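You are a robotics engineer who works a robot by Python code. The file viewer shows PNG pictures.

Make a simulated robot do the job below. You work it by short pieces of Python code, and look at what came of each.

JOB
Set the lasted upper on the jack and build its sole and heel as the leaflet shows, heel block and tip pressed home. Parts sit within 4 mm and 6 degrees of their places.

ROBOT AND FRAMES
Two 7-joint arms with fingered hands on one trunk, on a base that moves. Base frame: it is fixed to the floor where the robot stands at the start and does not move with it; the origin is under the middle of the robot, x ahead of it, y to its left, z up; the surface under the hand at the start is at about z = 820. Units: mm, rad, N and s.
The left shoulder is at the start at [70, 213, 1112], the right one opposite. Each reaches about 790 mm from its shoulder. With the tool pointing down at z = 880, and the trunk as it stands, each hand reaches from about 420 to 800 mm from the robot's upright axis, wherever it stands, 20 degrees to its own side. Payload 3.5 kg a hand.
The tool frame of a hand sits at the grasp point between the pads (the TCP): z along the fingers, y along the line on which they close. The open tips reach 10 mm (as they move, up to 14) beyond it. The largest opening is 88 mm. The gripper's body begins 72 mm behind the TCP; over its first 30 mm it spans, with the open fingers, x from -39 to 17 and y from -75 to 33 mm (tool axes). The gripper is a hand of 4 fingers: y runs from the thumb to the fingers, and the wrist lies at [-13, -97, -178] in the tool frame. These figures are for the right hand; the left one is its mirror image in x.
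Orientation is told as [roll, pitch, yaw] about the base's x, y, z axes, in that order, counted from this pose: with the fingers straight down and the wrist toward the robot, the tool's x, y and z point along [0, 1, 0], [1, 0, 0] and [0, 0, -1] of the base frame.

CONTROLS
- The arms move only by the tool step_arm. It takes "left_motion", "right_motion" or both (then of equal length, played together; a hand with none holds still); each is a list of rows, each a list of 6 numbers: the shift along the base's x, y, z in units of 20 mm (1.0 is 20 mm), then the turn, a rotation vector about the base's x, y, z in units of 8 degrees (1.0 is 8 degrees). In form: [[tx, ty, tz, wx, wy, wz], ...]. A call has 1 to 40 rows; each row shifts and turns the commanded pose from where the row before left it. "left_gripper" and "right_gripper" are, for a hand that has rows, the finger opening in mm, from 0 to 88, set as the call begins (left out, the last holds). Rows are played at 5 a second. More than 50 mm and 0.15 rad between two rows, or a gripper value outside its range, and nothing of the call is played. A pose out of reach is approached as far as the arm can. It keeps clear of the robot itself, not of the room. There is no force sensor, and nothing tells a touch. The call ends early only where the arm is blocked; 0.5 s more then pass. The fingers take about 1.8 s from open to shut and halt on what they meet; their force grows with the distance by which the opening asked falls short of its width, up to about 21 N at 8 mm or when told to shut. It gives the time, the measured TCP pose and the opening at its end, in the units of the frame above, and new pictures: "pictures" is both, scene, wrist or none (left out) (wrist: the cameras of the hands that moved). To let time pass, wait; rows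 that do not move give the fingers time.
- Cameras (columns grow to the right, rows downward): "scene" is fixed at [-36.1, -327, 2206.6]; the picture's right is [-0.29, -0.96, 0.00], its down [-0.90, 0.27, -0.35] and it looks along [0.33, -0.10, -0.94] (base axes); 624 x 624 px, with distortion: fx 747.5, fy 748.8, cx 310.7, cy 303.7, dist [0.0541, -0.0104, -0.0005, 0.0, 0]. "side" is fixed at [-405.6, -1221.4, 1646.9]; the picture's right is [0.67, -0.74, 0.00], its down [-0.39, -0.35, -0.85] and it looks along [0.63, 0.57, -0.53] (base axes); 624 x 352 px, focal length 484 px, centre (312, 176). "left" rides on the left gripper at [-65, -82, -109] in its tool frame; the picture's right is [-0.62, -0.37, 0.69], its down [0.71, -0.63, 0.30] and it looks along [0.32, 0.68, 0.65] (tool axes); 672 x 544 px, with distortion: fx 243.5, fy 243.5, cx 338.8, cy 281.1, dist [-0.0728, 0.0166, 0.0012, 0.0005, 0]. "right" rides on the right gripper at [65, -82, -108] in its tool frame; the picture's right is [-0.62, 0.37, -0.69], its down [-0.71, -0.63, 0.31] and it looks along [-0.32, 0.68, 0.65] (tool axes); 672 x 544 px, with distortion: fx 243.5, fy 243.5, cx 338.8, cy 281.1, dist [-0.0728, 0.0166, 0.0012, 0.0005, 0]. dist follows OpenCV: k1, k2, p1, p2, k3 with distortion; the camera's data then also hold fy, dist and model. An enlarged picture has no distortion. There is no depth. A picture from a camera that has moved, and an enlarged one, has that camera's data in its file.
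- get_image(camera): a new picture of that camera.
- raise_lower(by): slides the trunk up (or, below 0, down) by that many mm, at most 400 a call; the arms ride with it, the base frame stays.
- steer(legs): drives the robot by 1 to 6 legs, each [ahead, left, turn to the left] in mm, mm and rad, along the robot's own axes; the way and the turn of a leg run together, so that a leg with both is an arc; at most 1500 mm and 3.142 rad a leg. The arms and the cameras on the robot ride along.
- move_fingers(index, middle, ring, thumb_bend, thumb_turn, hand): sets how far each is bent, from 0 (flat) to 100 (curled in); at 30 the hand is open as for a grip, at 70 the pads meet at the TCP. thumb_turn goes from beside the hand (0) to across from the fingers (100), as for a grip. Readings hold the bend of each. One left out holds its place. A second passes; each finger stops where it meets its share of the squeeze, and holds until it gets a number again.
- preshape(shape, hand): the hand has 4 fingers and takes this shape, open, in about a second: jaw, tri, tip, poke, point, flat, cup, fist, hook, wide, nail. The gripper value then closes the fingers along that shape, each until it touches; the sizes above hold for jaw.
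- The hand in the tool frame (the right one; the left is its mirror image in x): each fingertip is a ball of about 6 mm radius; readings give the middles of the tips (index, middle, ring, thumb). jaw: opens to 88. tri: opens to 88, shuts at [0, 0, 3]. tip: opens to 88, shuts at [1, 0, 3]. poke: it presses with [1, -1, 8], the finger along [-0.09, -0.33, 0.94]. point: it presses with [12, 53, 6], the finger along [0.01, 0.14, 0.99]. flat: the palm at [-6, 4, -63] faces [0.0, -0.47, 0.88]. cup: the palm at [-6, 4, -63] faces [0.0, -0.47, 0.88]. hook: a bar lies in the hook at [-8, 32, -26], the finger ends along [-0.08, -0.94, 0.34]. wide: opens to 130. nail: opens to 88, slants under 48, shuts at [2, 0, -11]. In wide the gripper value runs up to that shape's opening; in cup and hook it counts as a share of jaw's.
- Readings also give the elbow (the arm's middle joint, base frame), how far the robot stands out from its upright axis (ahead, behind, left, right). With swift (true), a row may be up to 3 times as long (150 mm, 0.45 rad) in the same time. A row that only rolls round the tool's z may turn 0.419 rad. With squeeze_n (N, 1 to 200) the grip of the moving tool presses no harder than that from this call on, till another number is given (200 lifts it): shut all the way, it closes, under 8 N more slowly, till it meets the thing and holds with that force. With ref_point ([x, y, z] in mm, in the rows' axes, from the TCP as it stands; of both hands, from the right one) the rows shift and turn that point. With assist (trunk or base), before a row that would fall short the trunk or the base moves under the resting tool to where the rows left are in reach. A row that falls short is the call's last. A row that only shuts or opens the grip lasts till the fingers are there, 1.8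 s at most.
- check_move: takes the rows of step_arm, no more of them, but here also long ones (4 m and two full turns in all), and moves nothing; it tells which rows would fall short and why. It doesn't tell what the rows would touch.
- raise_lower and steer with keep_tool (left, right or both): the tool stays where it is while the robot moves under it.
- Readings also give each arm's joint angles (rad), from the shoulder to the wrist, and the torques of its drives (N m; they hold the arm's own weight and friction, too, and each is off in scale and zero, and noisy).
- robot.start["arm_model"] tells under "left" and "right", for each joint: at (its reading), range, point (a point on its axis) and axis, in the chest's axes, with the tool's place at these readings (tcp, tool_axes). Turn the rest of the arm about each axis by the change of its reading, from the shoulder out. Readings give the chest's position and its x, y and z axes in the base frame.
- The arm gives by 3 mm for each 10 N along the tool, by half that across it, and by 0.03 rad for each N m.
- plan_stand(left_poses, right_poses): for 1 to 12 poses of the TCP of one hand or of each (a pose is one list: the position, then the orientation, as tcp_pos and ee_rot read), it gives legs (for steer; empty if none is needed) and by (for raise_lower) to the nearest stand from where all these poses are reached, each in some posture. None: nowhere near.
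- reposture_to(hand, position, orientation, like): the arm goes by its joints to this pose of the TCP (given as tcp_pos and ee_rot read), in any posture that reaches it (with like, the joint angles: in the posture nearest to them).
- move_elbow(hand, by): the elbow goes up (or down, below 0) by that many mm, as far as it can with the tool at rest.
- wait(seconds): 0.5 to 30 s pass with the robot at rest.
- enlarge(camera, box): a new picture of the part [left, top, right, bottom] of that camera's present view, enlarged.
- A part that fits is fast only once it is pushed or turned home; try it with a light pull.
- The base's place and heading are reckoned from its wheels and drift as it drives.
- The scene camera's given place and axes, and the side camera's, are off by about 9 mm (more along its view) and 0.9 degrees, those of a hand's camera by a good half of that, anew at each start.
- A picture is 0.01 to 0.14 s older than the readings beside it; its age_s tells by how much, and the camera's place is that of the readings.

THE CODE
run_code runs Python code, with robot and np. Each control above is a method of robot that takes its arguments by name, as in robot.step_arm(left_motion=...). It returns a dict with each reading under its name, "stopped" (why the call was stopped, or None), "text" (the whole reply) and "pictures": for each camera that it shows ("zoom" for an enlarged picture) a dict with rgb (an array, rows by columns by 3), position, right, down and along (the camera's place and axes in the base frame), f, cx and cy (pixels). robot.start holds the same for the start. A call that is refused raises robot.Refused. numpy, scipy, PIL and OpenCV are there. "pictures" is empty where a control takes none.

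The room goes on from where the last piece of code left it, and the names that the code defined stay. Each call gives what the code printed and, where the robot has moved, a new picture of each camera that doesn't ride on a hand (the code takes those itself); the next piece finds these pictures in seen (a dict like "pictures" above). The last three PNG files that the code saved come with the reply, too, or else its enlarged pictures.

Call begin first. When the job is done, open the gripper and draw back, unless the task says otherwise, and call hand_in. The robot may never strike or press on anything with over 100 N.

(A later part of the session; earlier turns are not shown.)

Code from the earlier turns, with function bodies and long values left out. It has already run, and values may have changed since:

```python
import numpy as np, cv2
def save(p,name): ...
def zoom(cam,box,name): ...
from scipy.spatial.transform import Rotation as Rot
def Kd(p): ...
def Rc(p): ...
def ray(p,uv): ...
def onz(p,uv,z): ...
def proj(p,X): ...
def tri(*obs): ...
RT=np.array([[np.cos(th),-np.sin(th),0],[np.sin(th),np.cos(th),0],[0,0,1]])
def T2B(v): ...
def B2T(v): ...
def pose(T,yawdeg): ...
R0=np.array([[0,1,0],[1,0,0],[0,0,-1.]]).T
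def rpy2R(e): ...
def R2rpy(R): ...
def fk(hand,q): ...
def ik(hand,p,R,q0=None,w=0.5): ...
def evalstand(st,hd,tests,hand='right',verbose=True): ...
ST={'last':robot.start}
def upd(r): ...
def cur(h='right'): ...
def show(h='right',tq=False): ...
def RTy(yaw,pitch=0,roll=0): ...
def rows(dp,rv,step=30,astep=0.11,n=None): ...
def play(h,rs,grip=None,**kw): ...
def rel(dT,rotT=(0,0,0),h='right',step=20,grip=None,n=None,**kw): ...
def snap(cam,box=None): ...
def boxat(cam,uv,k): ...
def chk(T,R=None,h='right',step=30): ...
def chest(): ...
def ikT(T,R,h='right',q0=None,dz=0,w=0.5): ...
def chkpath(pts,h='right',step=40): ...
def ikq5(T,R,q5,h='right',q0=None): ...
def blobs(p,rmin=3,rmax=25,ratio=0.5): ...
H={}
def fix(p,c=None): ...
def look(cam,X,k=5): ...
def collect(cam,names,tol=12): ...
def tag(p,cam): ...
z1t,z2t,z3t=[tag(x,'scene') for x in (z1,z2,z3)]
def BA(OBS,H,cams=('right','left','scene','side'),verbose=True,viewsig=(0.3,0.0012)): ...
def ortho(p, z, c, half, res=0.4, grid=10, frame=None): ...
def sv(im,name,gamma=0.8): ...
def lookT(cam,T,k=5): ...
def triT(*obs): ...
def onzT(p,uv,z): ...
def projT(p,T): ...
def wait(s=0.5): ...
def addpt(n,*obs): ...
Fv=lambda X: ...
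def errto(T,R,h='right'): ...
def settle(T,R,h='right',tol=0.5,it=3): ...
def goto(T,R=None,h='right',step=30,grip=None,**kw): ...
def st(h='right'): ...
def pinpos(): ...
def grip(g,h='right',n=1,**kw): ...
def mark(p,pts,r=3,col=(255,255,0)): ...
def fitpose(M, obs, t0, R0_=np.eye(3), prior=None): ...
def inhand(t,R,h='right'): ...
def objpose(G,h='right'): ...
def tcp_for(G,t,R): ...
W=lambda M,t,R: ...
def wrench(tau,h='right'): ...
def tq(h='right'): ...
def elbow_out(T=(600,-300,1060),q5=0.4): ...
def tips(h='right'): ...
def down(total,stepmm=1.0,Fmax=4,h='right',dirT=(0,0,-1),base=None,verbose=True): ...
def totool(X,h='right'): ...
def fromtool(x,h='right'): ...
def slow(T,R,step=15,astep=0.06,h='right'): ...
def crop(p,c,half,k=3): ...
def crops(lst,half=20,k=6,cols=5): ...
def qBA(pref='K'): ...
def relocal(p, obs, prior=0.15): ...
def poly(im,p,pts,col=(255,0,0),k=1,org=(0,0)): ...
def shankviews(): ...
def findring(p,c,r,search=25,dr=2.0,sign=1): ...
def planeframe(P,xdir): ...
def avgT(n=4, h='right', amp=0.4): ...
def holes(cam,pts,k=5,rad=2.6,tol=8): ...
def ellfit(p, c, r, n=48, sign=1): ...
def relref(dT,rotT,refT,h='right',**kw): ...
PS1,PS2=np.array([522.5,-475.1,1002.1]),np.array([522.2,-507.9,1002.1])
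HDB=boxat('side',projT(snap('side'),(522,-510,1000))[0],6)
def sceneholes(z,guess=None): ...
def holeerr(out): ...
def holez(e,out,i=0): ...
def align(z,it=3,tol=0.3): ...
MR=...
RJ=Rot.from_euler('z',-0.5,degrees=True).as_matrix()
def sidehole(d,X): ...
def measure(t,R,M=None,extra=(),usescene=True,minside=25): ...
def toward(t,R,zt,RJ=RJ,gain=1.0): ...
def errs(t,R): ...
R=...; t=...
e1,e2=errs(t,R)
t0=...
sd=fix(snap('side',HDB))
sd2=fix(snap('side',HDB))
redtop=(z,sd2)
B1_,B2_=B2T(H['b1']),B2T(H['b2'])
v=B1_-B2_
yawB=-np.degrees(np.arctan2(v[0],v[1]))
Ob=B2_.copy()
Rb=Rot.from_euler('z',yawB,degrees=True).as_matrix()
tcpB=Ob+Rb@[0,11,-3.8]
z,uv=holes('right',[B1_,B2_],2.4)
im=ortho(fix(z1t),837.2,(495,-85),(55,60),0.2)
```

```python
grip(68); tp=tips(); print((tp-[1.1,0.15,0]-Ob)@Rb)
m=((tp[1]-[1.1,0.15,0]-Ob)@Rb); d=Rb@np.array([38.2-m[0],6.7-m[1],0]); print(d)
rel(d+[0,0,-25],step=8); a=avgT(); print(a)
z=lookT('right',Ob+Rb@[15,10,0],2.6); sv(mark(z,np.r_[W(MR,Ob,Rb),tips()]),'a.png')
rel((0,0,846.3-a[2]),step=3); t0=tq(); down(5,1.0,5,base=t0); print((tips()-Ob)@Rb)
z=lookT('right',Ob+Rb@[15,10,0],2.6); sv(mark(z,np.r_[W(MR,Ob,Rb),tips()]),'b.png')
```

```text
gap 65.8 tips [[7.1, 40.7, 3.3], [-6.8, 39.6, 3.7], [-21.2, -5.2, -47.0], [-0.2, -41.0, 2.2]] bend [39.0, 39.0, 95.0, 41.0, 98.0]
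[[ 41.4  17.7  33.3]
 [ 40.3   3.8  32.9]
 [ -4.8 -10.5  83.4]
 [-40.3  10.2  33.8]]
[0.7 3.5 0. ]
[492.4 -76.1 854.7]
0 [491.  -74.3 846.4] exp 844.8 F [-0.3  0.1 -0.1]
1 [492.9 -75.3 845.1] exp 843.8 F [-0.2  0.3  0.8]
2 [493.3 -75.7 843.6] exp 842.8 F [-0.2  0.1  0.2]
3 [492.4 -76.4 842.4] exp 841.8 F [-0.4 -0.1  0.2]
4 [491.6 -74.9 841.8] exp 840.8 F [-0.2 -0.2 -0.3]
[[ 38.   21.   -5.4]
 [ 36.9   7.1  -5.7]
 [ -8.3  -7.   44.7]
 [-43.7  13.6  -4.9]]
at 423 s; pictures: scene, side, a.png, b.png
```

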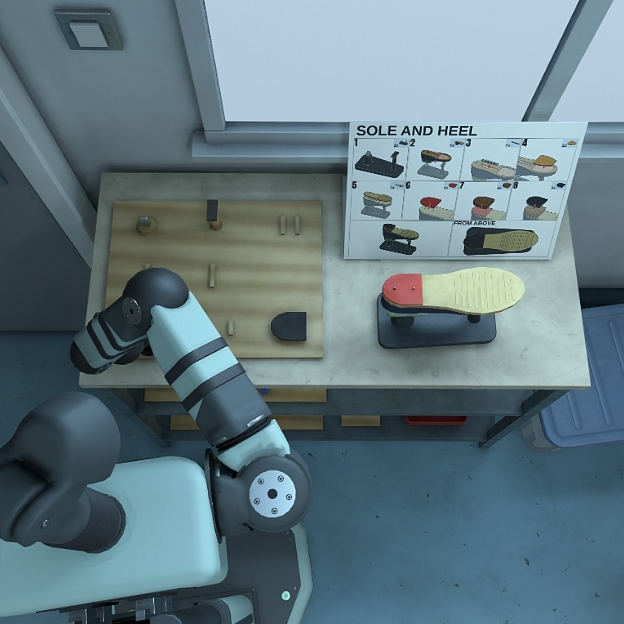

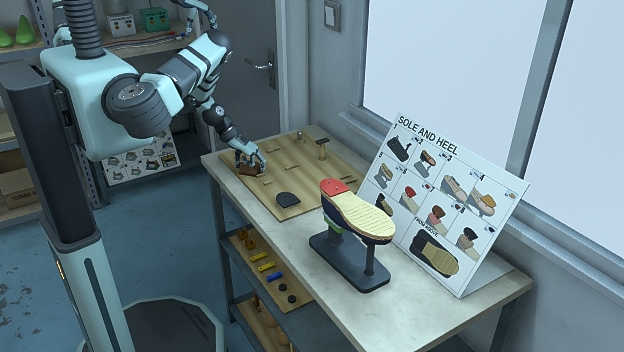

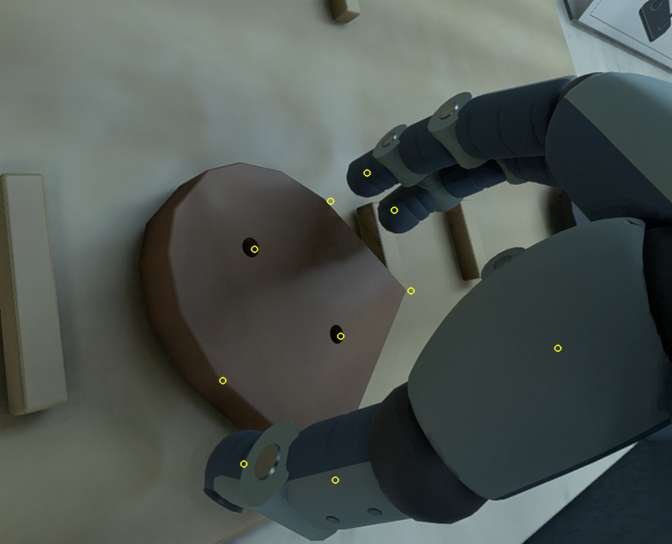

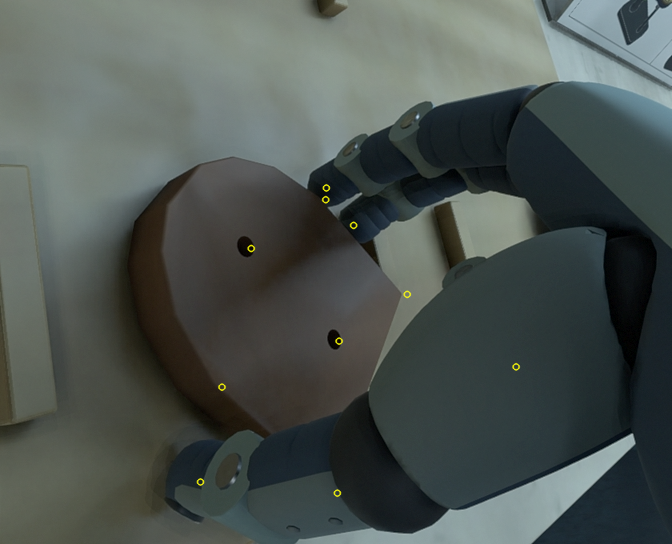

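```python
rel(Rb@np.array([0.8,-0.8,-1.0]))
grip(0,squeeze_n=12); print((tips()-Ob)@Rb)
q0=fix(snap('right'))
rel((0,0,20),step=4); wait(1); show(); print(ST['last']['right_fingertips'])
q1=fix(snap('right')); sv(np.dstack([q0['rgb'][...,1],q1['rgb'][...,1],q1['rgb'][...,1]]),'a.png')
tb=Ob+[0,0,20]
z,uv=holes('right',W([MR['h1'],MR['h2']],tb,Rb),2.6); sv(mark(z,np.r_[W(MR,tb,Rb),tips()]),'b.png'); print(uv)
sd=lookT('side',tb,6); sv(crop(mark(sd,W(MR,tb,Rb),1),(310,170),110,3),'c.png')
```

```text
gap 51.6 tips [[7.5, 32.9, 3.1], [-6.6, 32.6, 3.4], [-21.2, -6.1, -52.2], [0.2, -31.6, 1.2]] bend [45.0, 45.0, 99.0, 49.0, 99.0]
[[ 33.4  19.7  -6.4]
 [ 33.1   5.6  -6.6]
 [ -5.9  -8.7  48.8]
 [-31.1  12.4  -4.9]]
right T [492.3 -77.8 860.5] rpyT [ -0.4  -0.4 -47.7] gap 51.6 q [1.92, -0.35, 0.74, 1.75, 1.24, -0.07, 1.37] t 427.6 
[[7.5, 32.9, 3.1], [-6.6, 32.6, 3.4], [-20.9, -4.2, -55.2], [0.2, -31.6, 1.2]]
[array([293.1, 221. ]), array([383.7, 315.3])]
at 428 s; pictures: scene, side, a.png, b.png, c.png
```

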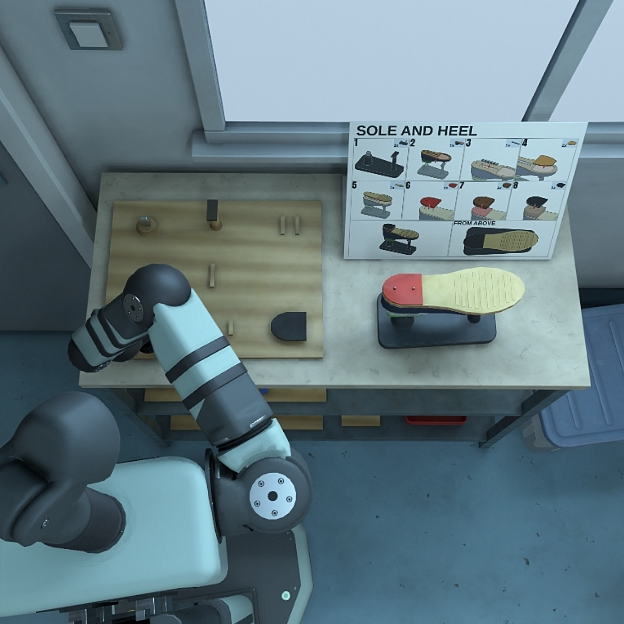

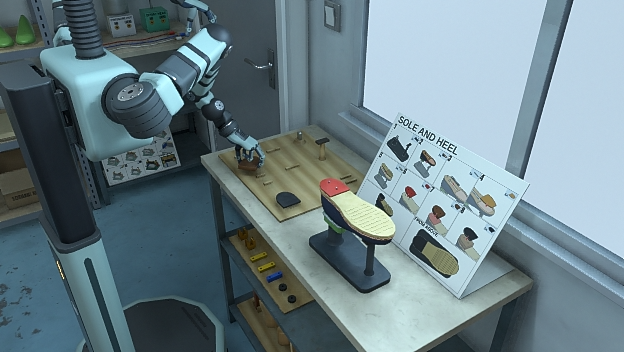

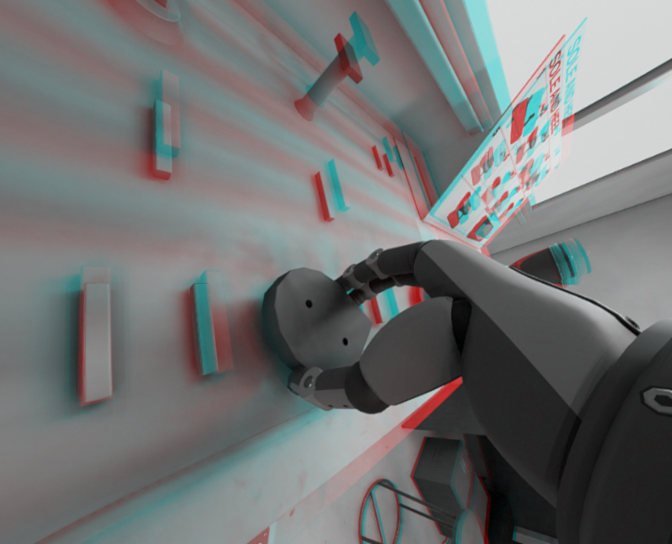

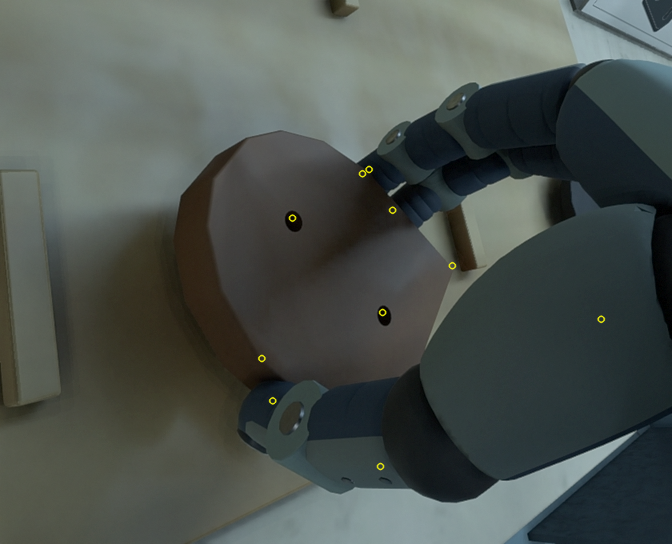

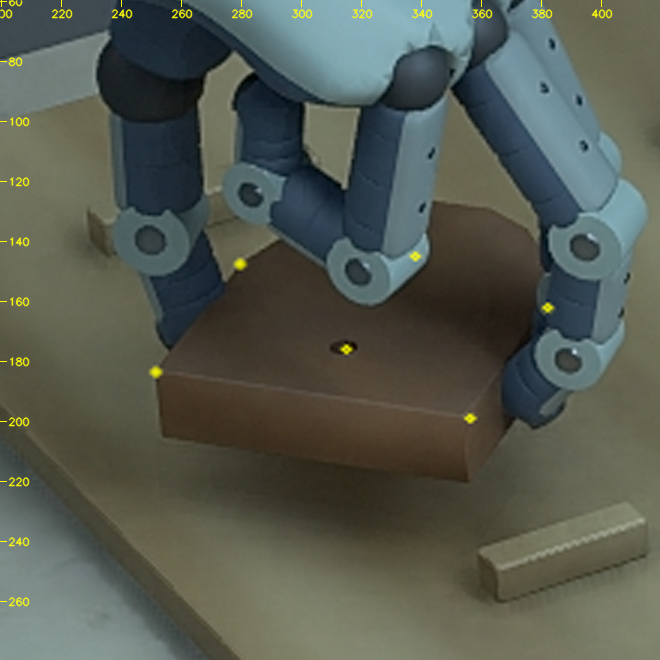

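```python
t,R=fitpose(MR,[('h1',z,uv[0]),('h2',z,uv[1]),('h2',sd,(314,175.3)),('f',sd,(355.5,197.5)),('n',sd,(251.5,183.5))],tb,Rb)
print('thickness',[ (projT(sd,t+R@(MR['f']+[0,0,-h_]))[0]).round(1).tolist() for h_ in (13,14,15)])
G=inhand(t,R)
Tt,Rt_=tcp_for(G,PS2+[0,0,27],RJ); print(Tt,Rot.from_matrix(RT.T@Rt_@R0.T).as_euler('xyz',degrees=True))
slow((510,-110,910),RTy(-40)); slow((540,-200,960),Rt_); slow((550,-290,1050),Rt_,step=18); slow((530,-420,1050),Rt_,step=18); slow(Tt,Rt_); wait(); show(); print(ST['last']['right_fingertips'])
t,R=objpose(G); print(t)
t,R,pics=measure(t,R,minside=12)
sv(mark(pics[0],W(MR,t,R)),'a.png'); sv(crop(mark(pics[1],W(MR,t,R),1),(310,150),130,3),'b.png'); sv(mark(pics[2],W(MR,t,R),2),'c.png')
```

```text
pose [482.4 -86.1 864.6] rpy [0.17, -0.58, -47.26] res [0.02, 0.12, 0.25, 0.22, 0.73]
thickness [[357.1, 219.1], [357.3, 220.7], [357.4, 222.4]]
[ 522.9 -495.  1024.9] [-0.6  0.2 -1. ]
right T [ 523.5 -495.2 1026.7] rpyT [-0.6  0.1 -1.4] gap 51.5 q [2.46, 1.76, 1.12, 1.98, 1.42, 0.23, -1.23] t 439.8 
[[7.5, 32.9, 3.1], [-6.6, 32.6, 3.4], [-20.9, -4.2, -55.2], [0.2, -31.6, 1.2]]
[ 522.7 -508.1 1030.9]
side [([265.4, 71.5], 53), ([310.0, 108.4], 45)] scene [233.3 277.3] 61 hand [array([279.9, 201.1]), array([385.5, 310.7])]
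h1 fixed cams [ 523.8 -473.7 1029.5] [0.1, 0.1]
relocal right [-0.6  0.1 -0.5]
pose [ 523.  -506.6 1029.9] rpy [-0.57, -0.07, -1.3] res [0.01, 0.02, 0.09, 0.16, 0.08]
err1 [-1.25, -1.46] err2 [-0.8, -1.27]
at 440 s; pictures: scene, side, a.png, b.png, c.png
```

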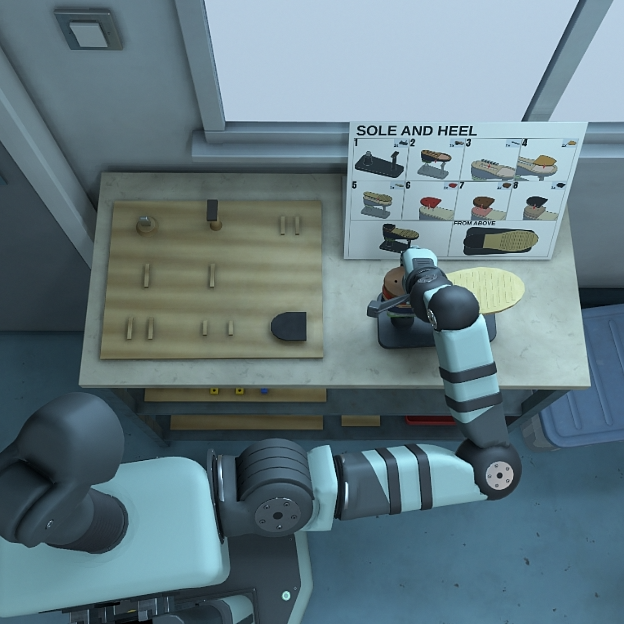

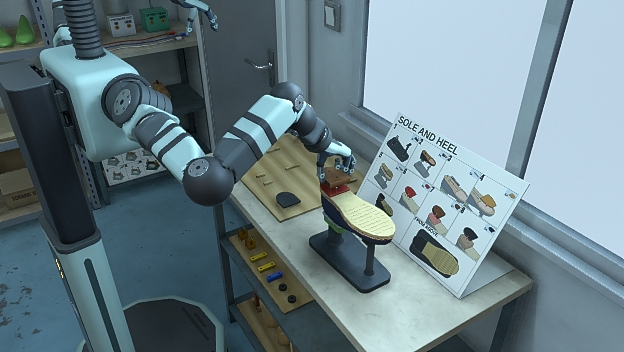

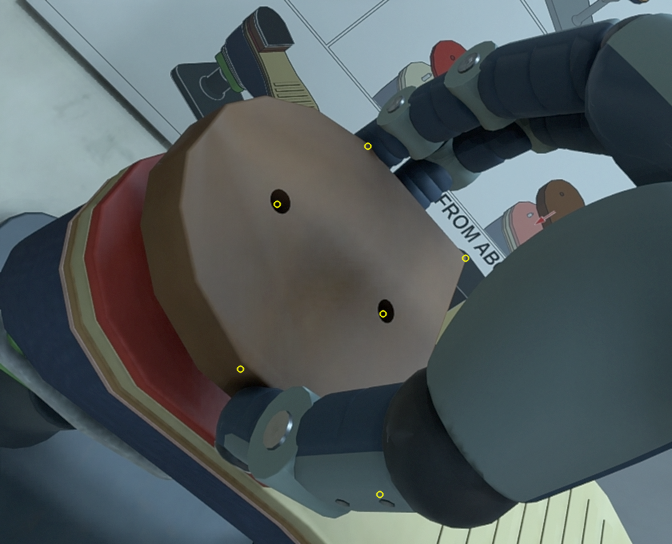

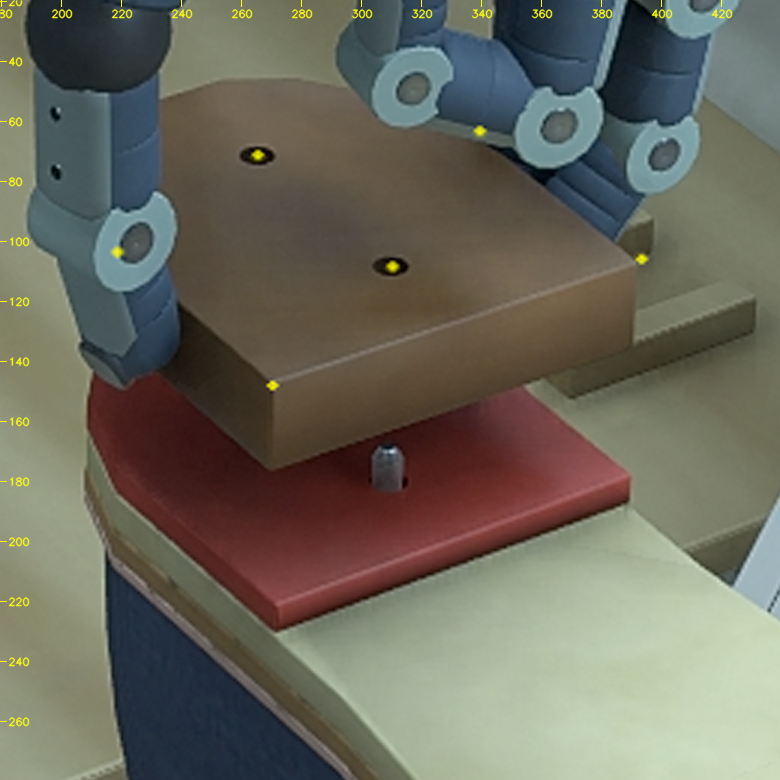

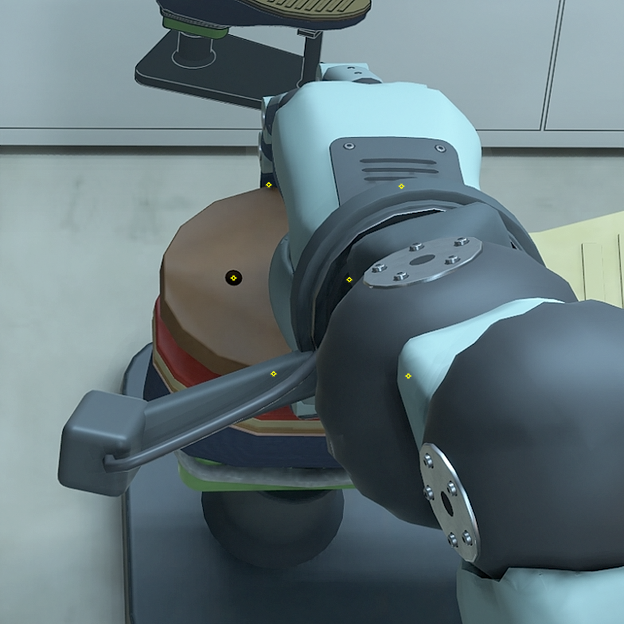

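```python
MB=dict(MR); MB['f']=np.array([28.7,-15.7,0]); MB['n']=np.array([-28.7,-15.7,0])
sdr=redtop[1]; print('red corners',onzT(sdr,(271.7,221.7),996),onzT(sdr,(389.3,179),996))
t,R,pics=measure(t,R,M=MB,minside=12,extra=[('n','side',(270.5,147)),('f','side',(391,107.3)),('f','right',(463,259))])
t,R=toward(t,R,1018.3)
t,R,pics=measure(t,R,minside=12)
sv(crop(mark(pics[1],W(MB,t,R),1),(320,160),110,4),'b.png')
```

```text
red corners [ 493.6 -523.6  996. ] [ 550.4 -524.4  996. ]
side [([265.4, 71.5], 53), ([310.0, 108.4], 45)] scene [233.2 277.3] 60 hand [array([285.9, 207.1]), array([391.5, 316.8])]
h1 fixed cams [ 523.8 -473.7 1029.5] [0.1, 0.1]
relocal right [-0.6  0.1 -0.5]
pose [ 523.1 -506.3 1029.7] rpy [1.36, 2.94, 0.35] res [0.15, 0.34, 1.13, 0.1, 0.47, 1.11, 0.63, 0.21]
err1 [-0.45, -1.76] err2 [-0.91, -1.57]
side [([265.2, 99.5], 52), ([308.5, 135.4], 44)] scene [231.  295.3] 61 hand [array([276.5, 205.7]), array([382.4, 315.5])]
h1 fixed cams [ 523.4 -474.4 1016.6] [0.0, 0.0]
relocal right [-0.1 -0.3  0. ]
pose [ 522.1 -507.4 1017.6] rpy [-1.79, -0.04, -2.07] res [0.02, 0.02, 0.08, 0.15, 0.08]
err1 [-0.83, -0.71] err2 [0.06, -0.55]
at 442 s; pictures: scene, side, b.png
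```

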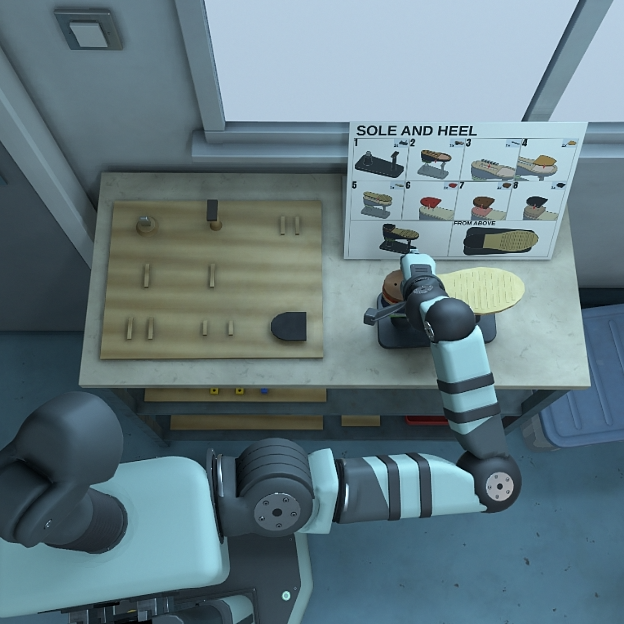

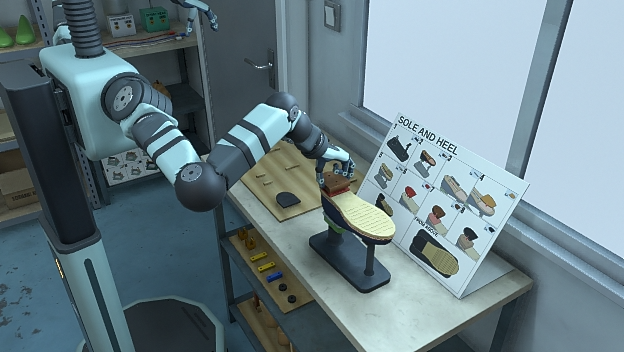

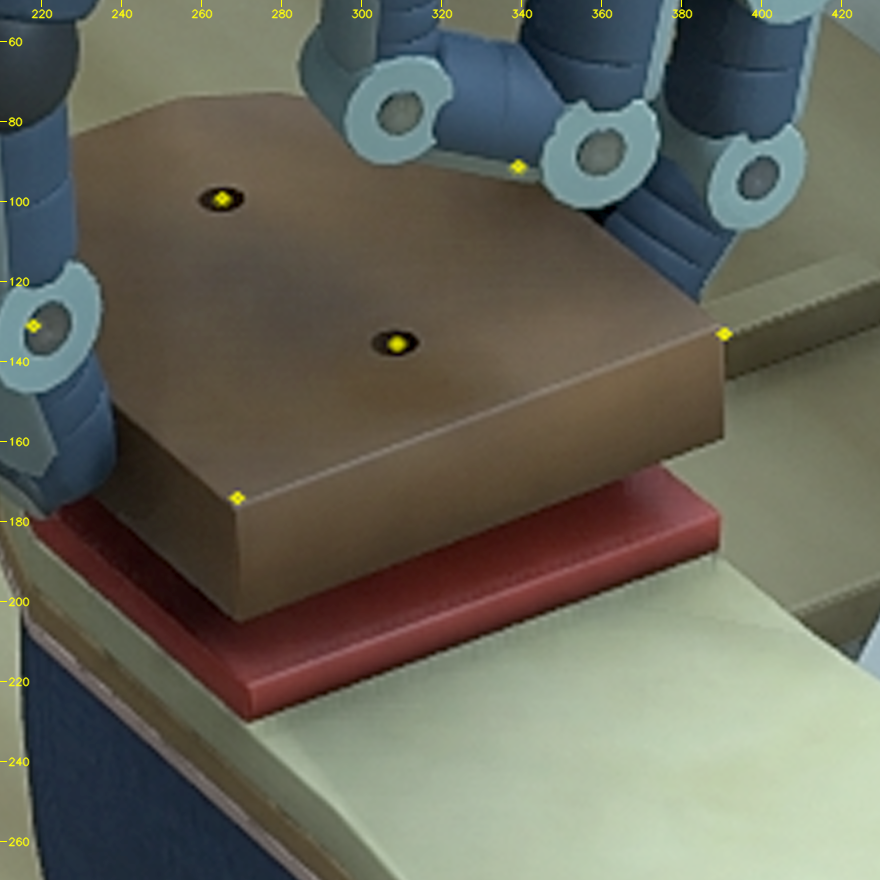

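```python
t,R,pics=measure(t,R,M=MB,minside=12,extra=[('n','side',(269.3,175.7)),('f','side',(390.7,131.5))])
rel((0,0,2)); t=t+[0,0,2]
t,R=toward(t,R,1018.5)
t,R,pics=measure(t,R,minside=12)
for k in range(4):
    e1,e2=errs(t,R); d=(e1+e2)/2
    if np.linalg.norm(d)<0.3: break
    rel((d[0],d[1],0)); wait(); t=t+[d[0],d[1],0]; t,R,pics=measure(t,R,minside=12)
sv(crop(mark(pics[1],W(MB,t,R),1),(320,160),110,4),'b.png'); show()
```

```text
side [([265.2, 99.5], 52), ([308.5, 135.4], 44)] scene [231.1 295.2] 61 hand [array([282.6, 208.6]), array([388.5, 318.6])]
h1 fixed cams [ 523.4 -474.5 1016.6] [0.1, 0.1]
relocal right [-0.1 -0.3  0. ]
pose [ 522.1 -507.4 1017.6] rpy [-1.73, -1.37, -1.97] res [0.01, 0.01, 0.07, 0.18, 0.09, 0.13, 0.04]
err1 [-0.81, -0.68] err2 [0.05, -0.52]
side [([263.8, 97.5], 53), ([309.8, 134.7], 47)] scene [235.1 296.9] 59 hand [array([281.6, 211.3]), array([388. , 320.5])]
h1 fixed cams [ 522.1 -475.3 1018.5] [0.1, 0.1]
relocal right [-0.  -0.6  0.3]
pose [ 521.9 -508.3 1018.7] rpy [-0.43, -0.0, -0.24] res [0.0, 0.01, 0.07, 0.07, 0.08]
err1 [0.44, 0.23] err2 [0.28, 0.43]
side [([264.3, 97.8], 55), ([310.1, 134.9], 46)] scene [235.7 296.7] 59 hand [array([282.1, 211.4]), array([388.5, 321.2])]
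h1 fixed cams [ 522.2 -475.5 1018.4] [0.1, 0.1]
relocal right [-0.  -0.7  0.3]
pose [ 521.9 -508.5 1018.7] rpy [-0.69, -0.0, -0.63] res [0.01, 0.01, 0.07, 0.05, 0.06]
err1 [0.27, 0.43] err2 [0.34, 0.62]
side [([263.5, 94.6], 54), ([309.1, 131.5], 44)] scene [232.1 294.5] 59 hand [array([282.4, 207. ]), array([388.5, 316.5])]
h1 fixed cams [ 522.5 -474.4 1019.2] [0.1, 0.1]
relocal right [0.1 0.  0.1]
pose [ 522.3 -507.4 1019.4] rpy [-0.15, -0.0, -0.29] res [0.02, 0.02, 0.08, 0.14, 0.1]
err1 [0.03, -0.72] err2 [-0.11, -0.52]
side [([266.2, 95.7], 55), ([310.3, 133.0], 45)] scene [234.5 292.4] 59 hand [array([276.3, 210.8]), array([381.5, 322.9])]
h1 fixed cams [ 523.3 -475.2 1018.8] [0.1, 0.1]
relocal right [ 0.8 -0.5  0.9]
pose [ 522.3 -508.2 1019.2] rpy [-0.79, -0.01, -1.81] res [0.01, 0.0, 0.04, 0.04, 0.09]
err1 [-0.82, 0.09] err2 [-0.08, 0.27]
side [([266.2, 96.5], 55), ([310.9, 133.4], 45)] scene [235.5 293.2] 59 hand [array([279.4, 211.2]), array([385.4, 322.1])]
h1 fixed cams [ 523.2 -475.5 1018.6] [0.1, 0.1]
relocal right [ 0.8 -0.5  0.9]
pose [ 522.4 -508.5 1019.2] rpy [-0.94, -0.02, -1.33] res [0.01, 0.01, 0.03, 0.06, 0.09]
err1 [-0.63, 0.38] err2 [-0.16, 0.57]
right T [ 522.5 -496.4 1014.7] rpyT [-0.2 -1.3 -0.4] gap 53.1 q [2.36, 1.81, 1.16, 2.0, 1.33, 0.24, -1.28] t 447.7
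at 448 s; pictures: scene, side, b.png
```

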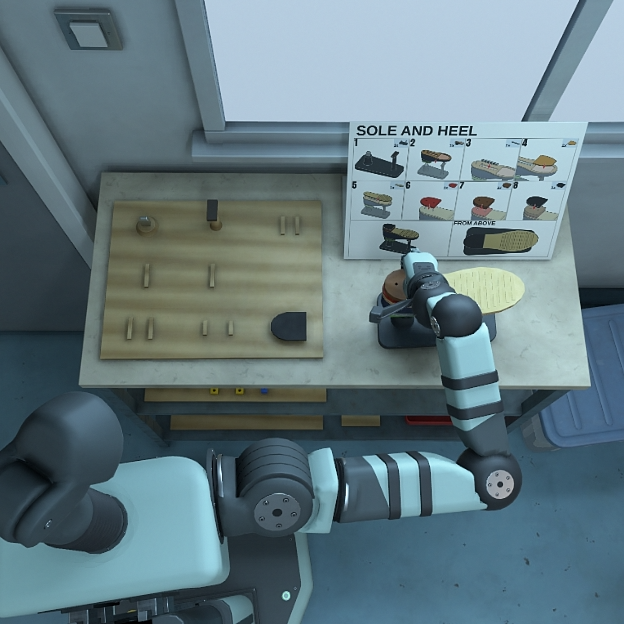

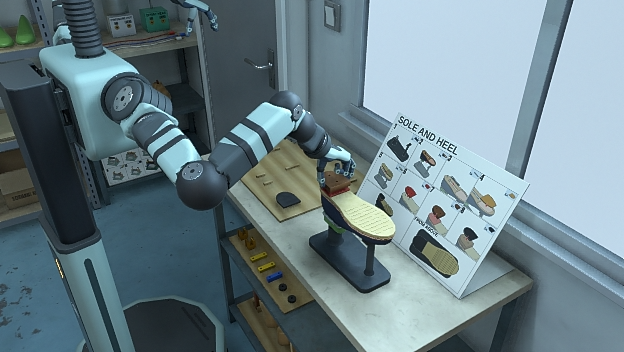

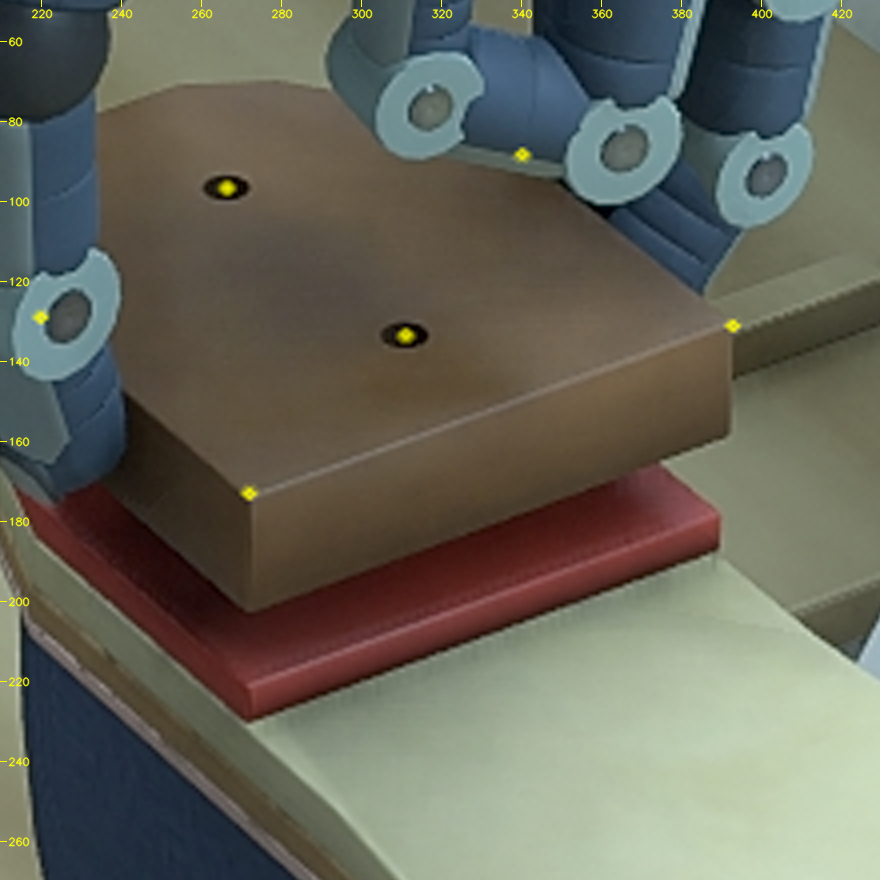

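```python
rel((-0.4,0.35,-1.0)); t0=tq()
n=down(12,1.0,9,base=t0); print(n)
t,R,pics=measure(t-[0,0,min(8,(n or 12))],R,minside=12)
sv(crop(mark(pics[1],W(MB,t,R),1),(320,160),110,4),'b.png'); sv(pics[0],'a.png'); show()
```

```text
0 [ 522.3 -495.2 1012.8] exp 1014.1 F [ 0.5  0.2 -0.3]
1 [ 522.4 -495.2 1012.8] exp 1013.1 F [-1.  -0.2  1.3]
2 [ 521.2 -496.6 1011.2] exp 1012.1 F [ 0.4 -0.2  0.3]
3 [ 522.9 -496.9 1009.5] exp 1011.1 F [-1.2 -0.3  1.6]
4 [ 522.8 -497.8 1009.9] exp 1010.1 F [-0.6  0.3  0.7]
5 [ 522.2 -497.5 1009.6] exp 1009.1 F [-1.4 -0.1  1.9]
6 [ 521.6 -496.7 1007.9] exp 1008.1 F [0.1 1.1 0.4]
7 [ 520.6 -496.9 1006.7] exp 1007.1 F [-0.3  0.1  1.4]
8 [ 521.3 -497.1 1006.3] exp 1006.1 F [-0.6 -0.2  2.6]
9 [ 521.3 -496.8 1006. ] exp 1005.1 F [ 1.4 -0.7  4. ]
10 [ 521.8 -496.8 1006.1] exp 1004.1 F [-0.3  0.   6.1]
11 [ 521.2 -495.  1006. ] exp 1003.1 F [ 0.  -1.5  7.8]
None
side [([263.8, 113.4], 54), ([309.4, 151.5], 43)] scene [231.3 306. ] 57 hand [array([278.5, 210.9]), array([383.3, 321.3])]
h1 fixed cams [ 522.4 -475.1 1010.5] [0.1, 0.1]
relocal right [-0.1 -0.2  0. ]
pose [ 522.  -508.2 1010.5] rpy [0.05, 0.0, -0.66] res [0.0, 0.0, 0.08, 0.04, 0.06]
err1 [0.12, 0.05] err2 [0.2, 0.25]
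right T [ 521.2 -495.  1006. ] rpyT [-0.1 -1.4 -0.4] gap 51.7 q [2.35, 1.83, 1.13, 2.0, 1.3, 0.25, -1.3] t 453.9
at 454 s; pictures: scene, side, b.png, a.png
```

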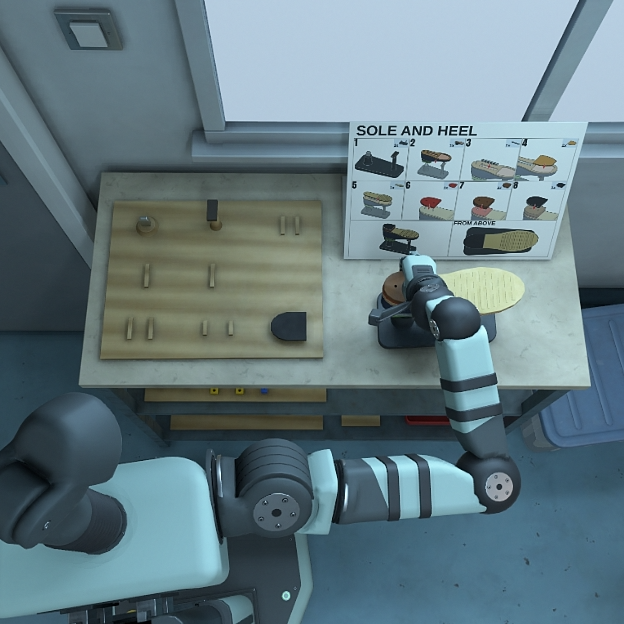

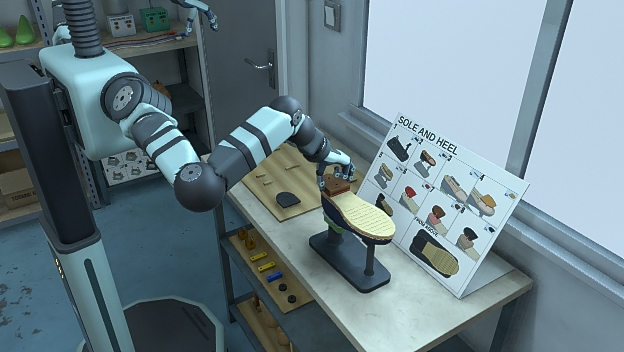

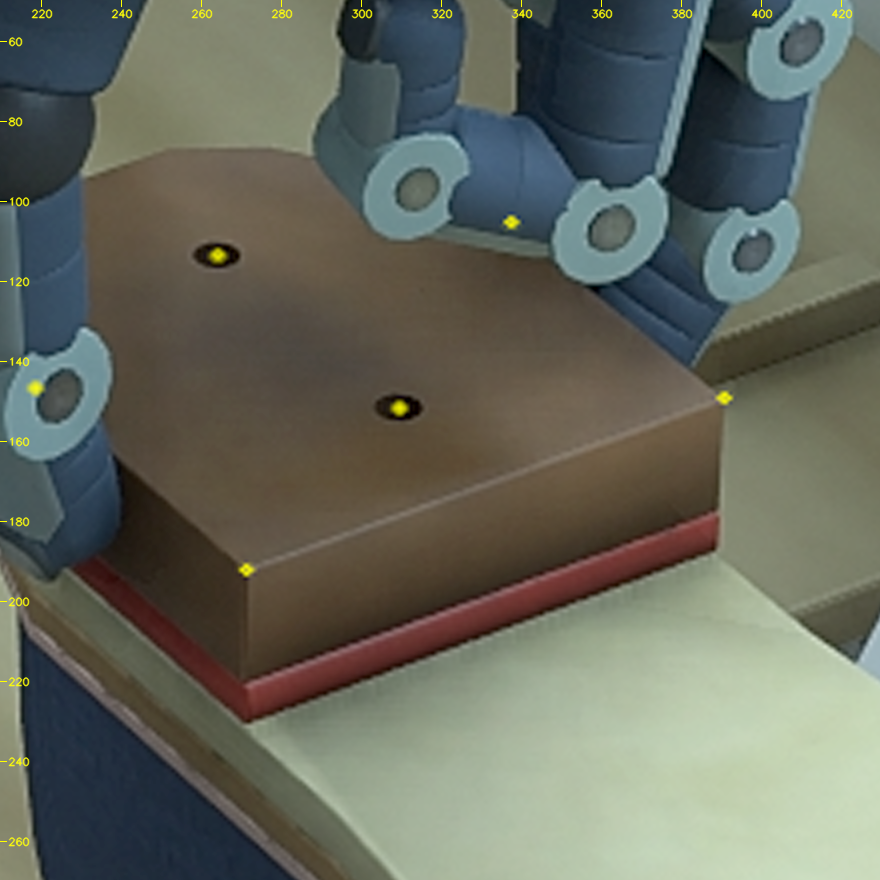

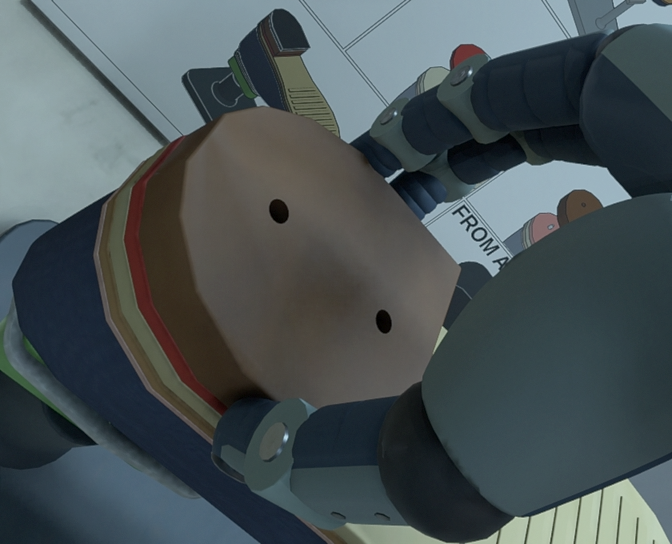

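```python
rel((0,0,2)); grip(76); rel((0,0,45),step=8)
r=upd(robot.preshape(shape='fist',hand='right')); print(r['right_fingertips'],r['right_bend']); wait(); show()
p=st()[0]
a=lookT('side',p+[0,0,10],6); z=lookT('right',p+[0,0,10],2)
r=upd(robot.preshape(shape='poke',hand='right')); print(r['right_fingertips'],r['right_bend']); wait(); show()
b=lookT('side',p+[0,0,10],6); z2=lookT('right',p+[0,0,10],2)
sv(np.hstack([crop(mark(a,[p],2),(310,170),140,2),crop(mark(b,[p],2),(310,170),140,2)]),'a.png'); sv(np.hstack([mark(z,[p]),mark(z2,[p])]),'b.png')
```

```text
gap 74.5 tips [[7.5, 43.9, 3.0], [-7.1, 44.2, 2.7], [-20.3, -5.8, -46.7], [-0.6, -44.8, 2.4]] bend [35.0, 36.0, 95.0, 37.0, 98.0]
[[5.1, -4.5, -47.4], [-8.1, -6.0, -46.1], [-20.8, -8.6, -46.6], [17.9, 16.6, -16.6]] [99.0, 98.0, 96.0, 88.0, 63.0]
right T [ 522.2 -495.1 1048.3] rpyT [-0.1 -1.3 -0.5] gap 0.2 q [2.4, 1.76, 1.24, 1.98, 1.44, 0.19, -1.24] t 460.0 
[[2.6, 4.5, 4.9], [-8.6, -2.8, -34.7], [-20.8, -6.0, -42.9], [10.1, 0.8, -31.5]] [67.0, 90.0, 93.0, 100.0, 93.0]
right T [ 522.2 -495.1 1048.3] rpyT [-0.1 -1.3 -0.5] gap 0.2 q [2.4, 1.76, 1.24, 1.98, 1.44, 0.19, -1.24] t 462.1
at 462 s; pictures: scene, side, a.png, b.png
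```

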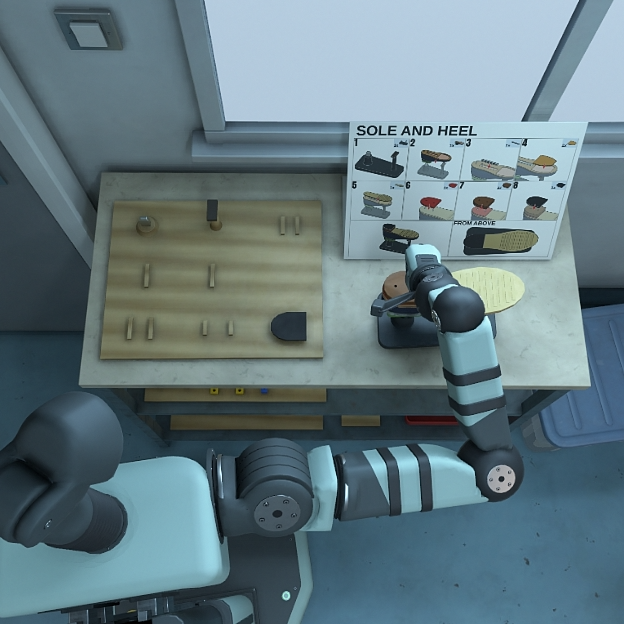

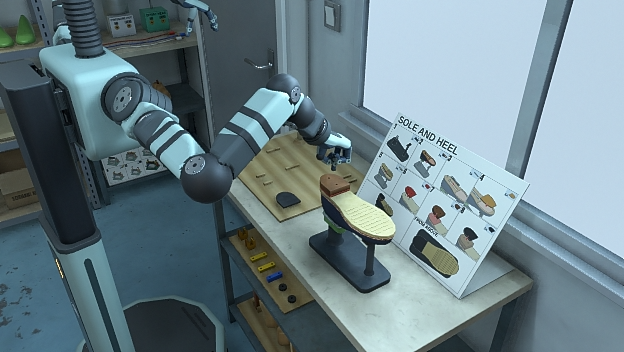

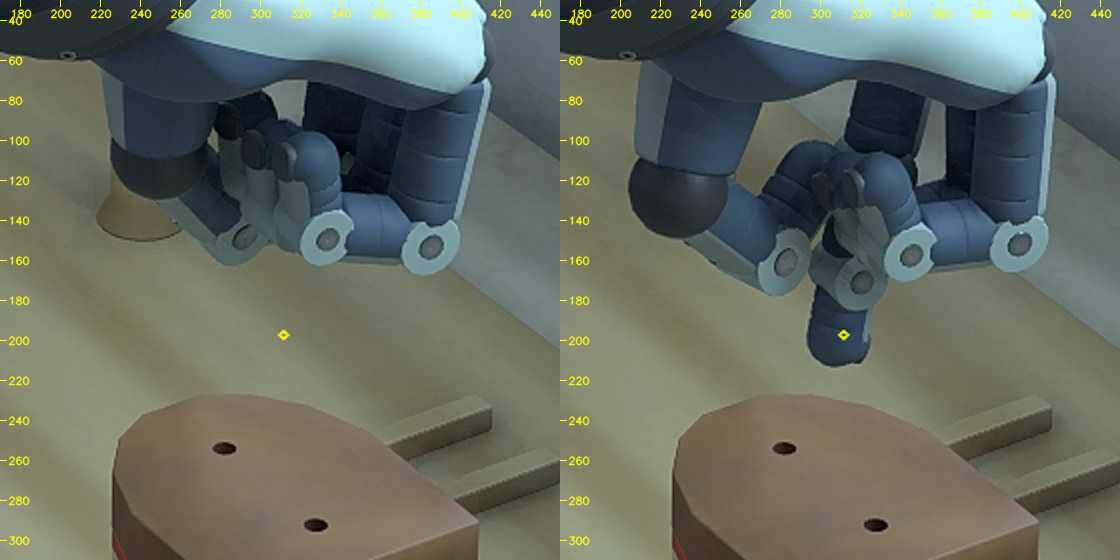

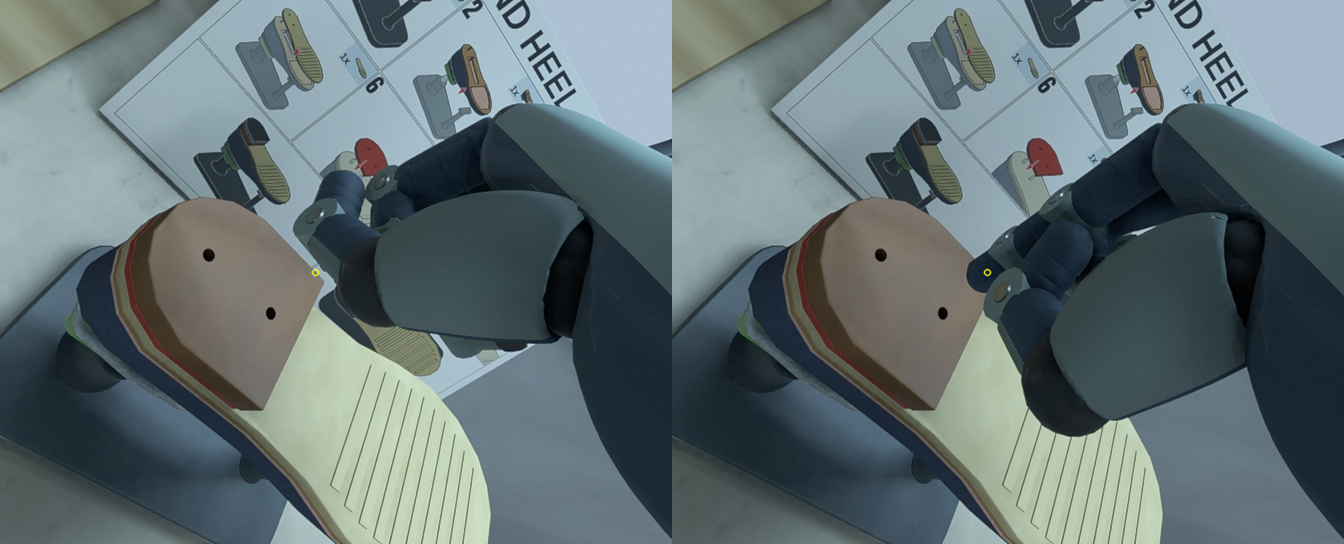

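```python
def knuckles():
    upd(robot.preshape(shape='fist',hand='right')); r=upd(robot.move_fingers(thumb_bend=30,thumb_turn=97,hand='right')); print(r['right_fingertips'],r['right_bend'])
knuckles()
goto((508,-486,1020),RTy(0),step=10); rel((0,0,-17),step=4); wait(); show()
a=fix(snap('side',HDB))
rel((0,0,-1)); t0=tq()
n=down(16,1.0,5,base=t0,verbose=False); show(); print(n)
b=fix(snap('side',HDB))
sv(np.hstack([crop(a,(310,160),140,2),crop(b,(310,160),140,2)]),'a.png'); sv(lookT('right',(522,-495,1010),2.2),'b.png')
```

```text
[[5.1, -5.9, -47.6], [-7.9, -6.1, -48.1], [-21.1, -9.2, -52.6], [5.7, -34.4, 3.7]] [100.0, 100.0, 100.0, 33.0, 93.0]
right T [ 507.  -487.3 1003.2] rpyT [-0.1 -0.2 -0.4] gap 52.8 q [2.18, 1.83, 1.28, 2.07, 1.3, 0.23, -1.23] t 468.1 
right T [ 507.4 -487.9  990.2] rpyT [-0.1 -0.6 -0.4] gap 52.8 q [2.16, 1.85, 1.24, 2.07, 1.23, 0.26, -1.26] t 476.2 
16
at 476 s; pictures: scene, side, a.png, b.png
```

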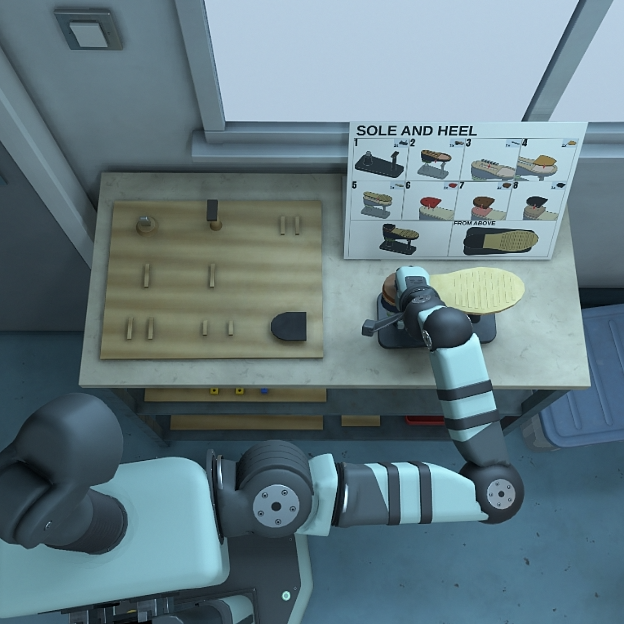

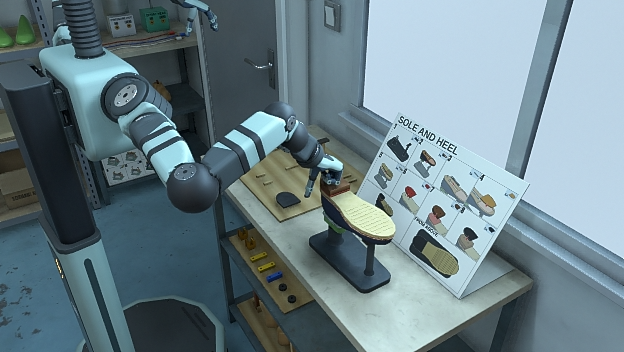

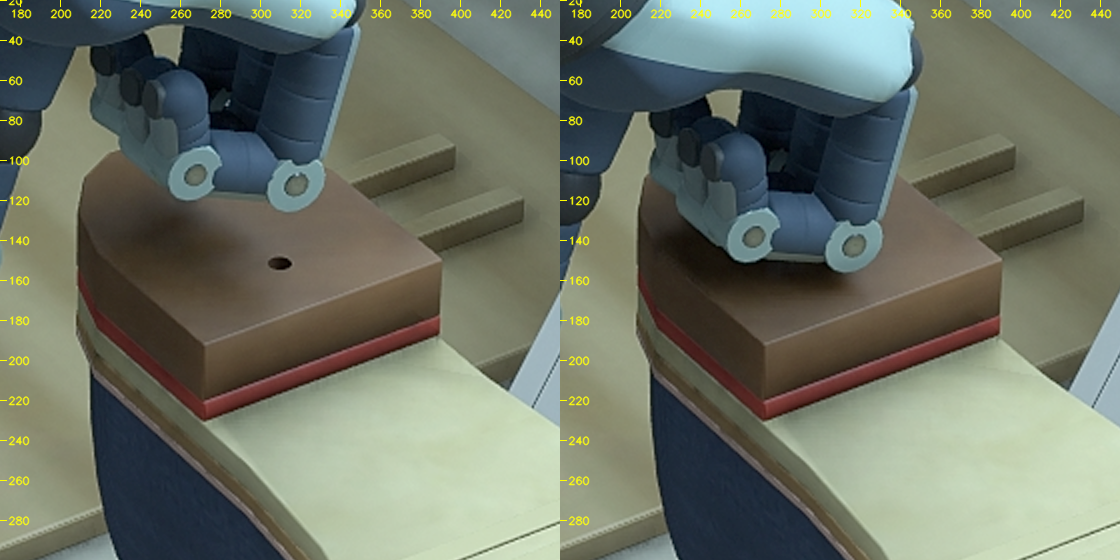

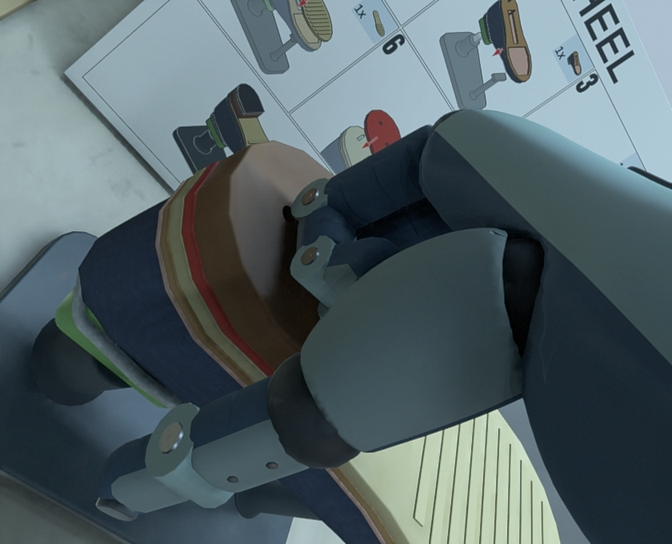

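```python
def press(Fgoal,base,maxmm=22):
    tot=0
    while tot<maxmm:
        rel((0,0,-2),step=1); tot+=2; F=wrench(tq()-base); print(tot,st()[0],'F',F)
        if F[2]>Fgoal or ST['last'].get('stopped'): break
    return tot
tot=press(45,t0); wait(1); print(wrench(tq()-t0))
c=fix(snap('side',HDB))
rel((0,0,tot+4),step=3); rel((0,0,25),step=8); wait()
d=fix(snap('side',HDB))
sv(np.hstack([crop(c,(310,160),140,2),crop(d,(310,160),140,2)]),'a.png')
print(sidehole(a,PS2+[0,0,8.4]),sidehole(d,PS2+[0,0,8.4]))
```

```text
2 [ 508.  -487.9  990.1] F [ 1.8 -1.1  6.2]
4 [ 508.1 -486.1  989.5] F [ 0.4 -2.9 10.8]
6 [ 508.1 -486.1  989.5] F [ 3.5 -2.2 10. ]
8 [ 509.  -485.9  988.3] F [ 2.8 -2.8 14.2]
10 [ 509.7 -486.7  988.4] F [ 0.5 -3.4 19.3]
12 [ 510.2 -486.6  988.2] F [ 1.3 -4.1 22.5]
14 [ 511.4 -486.7  987.6] F [ 3.  -4.1 24.2]
16 [ 511.5 -486.5  987.5] F [ 4.1 -5.5 26. ]
18 [ 512.  -486.3  987.1] F [ 2.1 -6.3 31.1]
20 [ 513.3 -486.5  986.9] F [ 4.5 -8.  33.2]
22 [ 514.1 -486.5  986.5] F [ 4.3 -8.  36.9]
[ 6.5 -8.3 35.8]
(array([309.7, 151.4]), np.float32(58.196156)) (array([309.7, 151.4]), np.float32(68.99777))
at 488 s; pictures: scene, side, a.png
```

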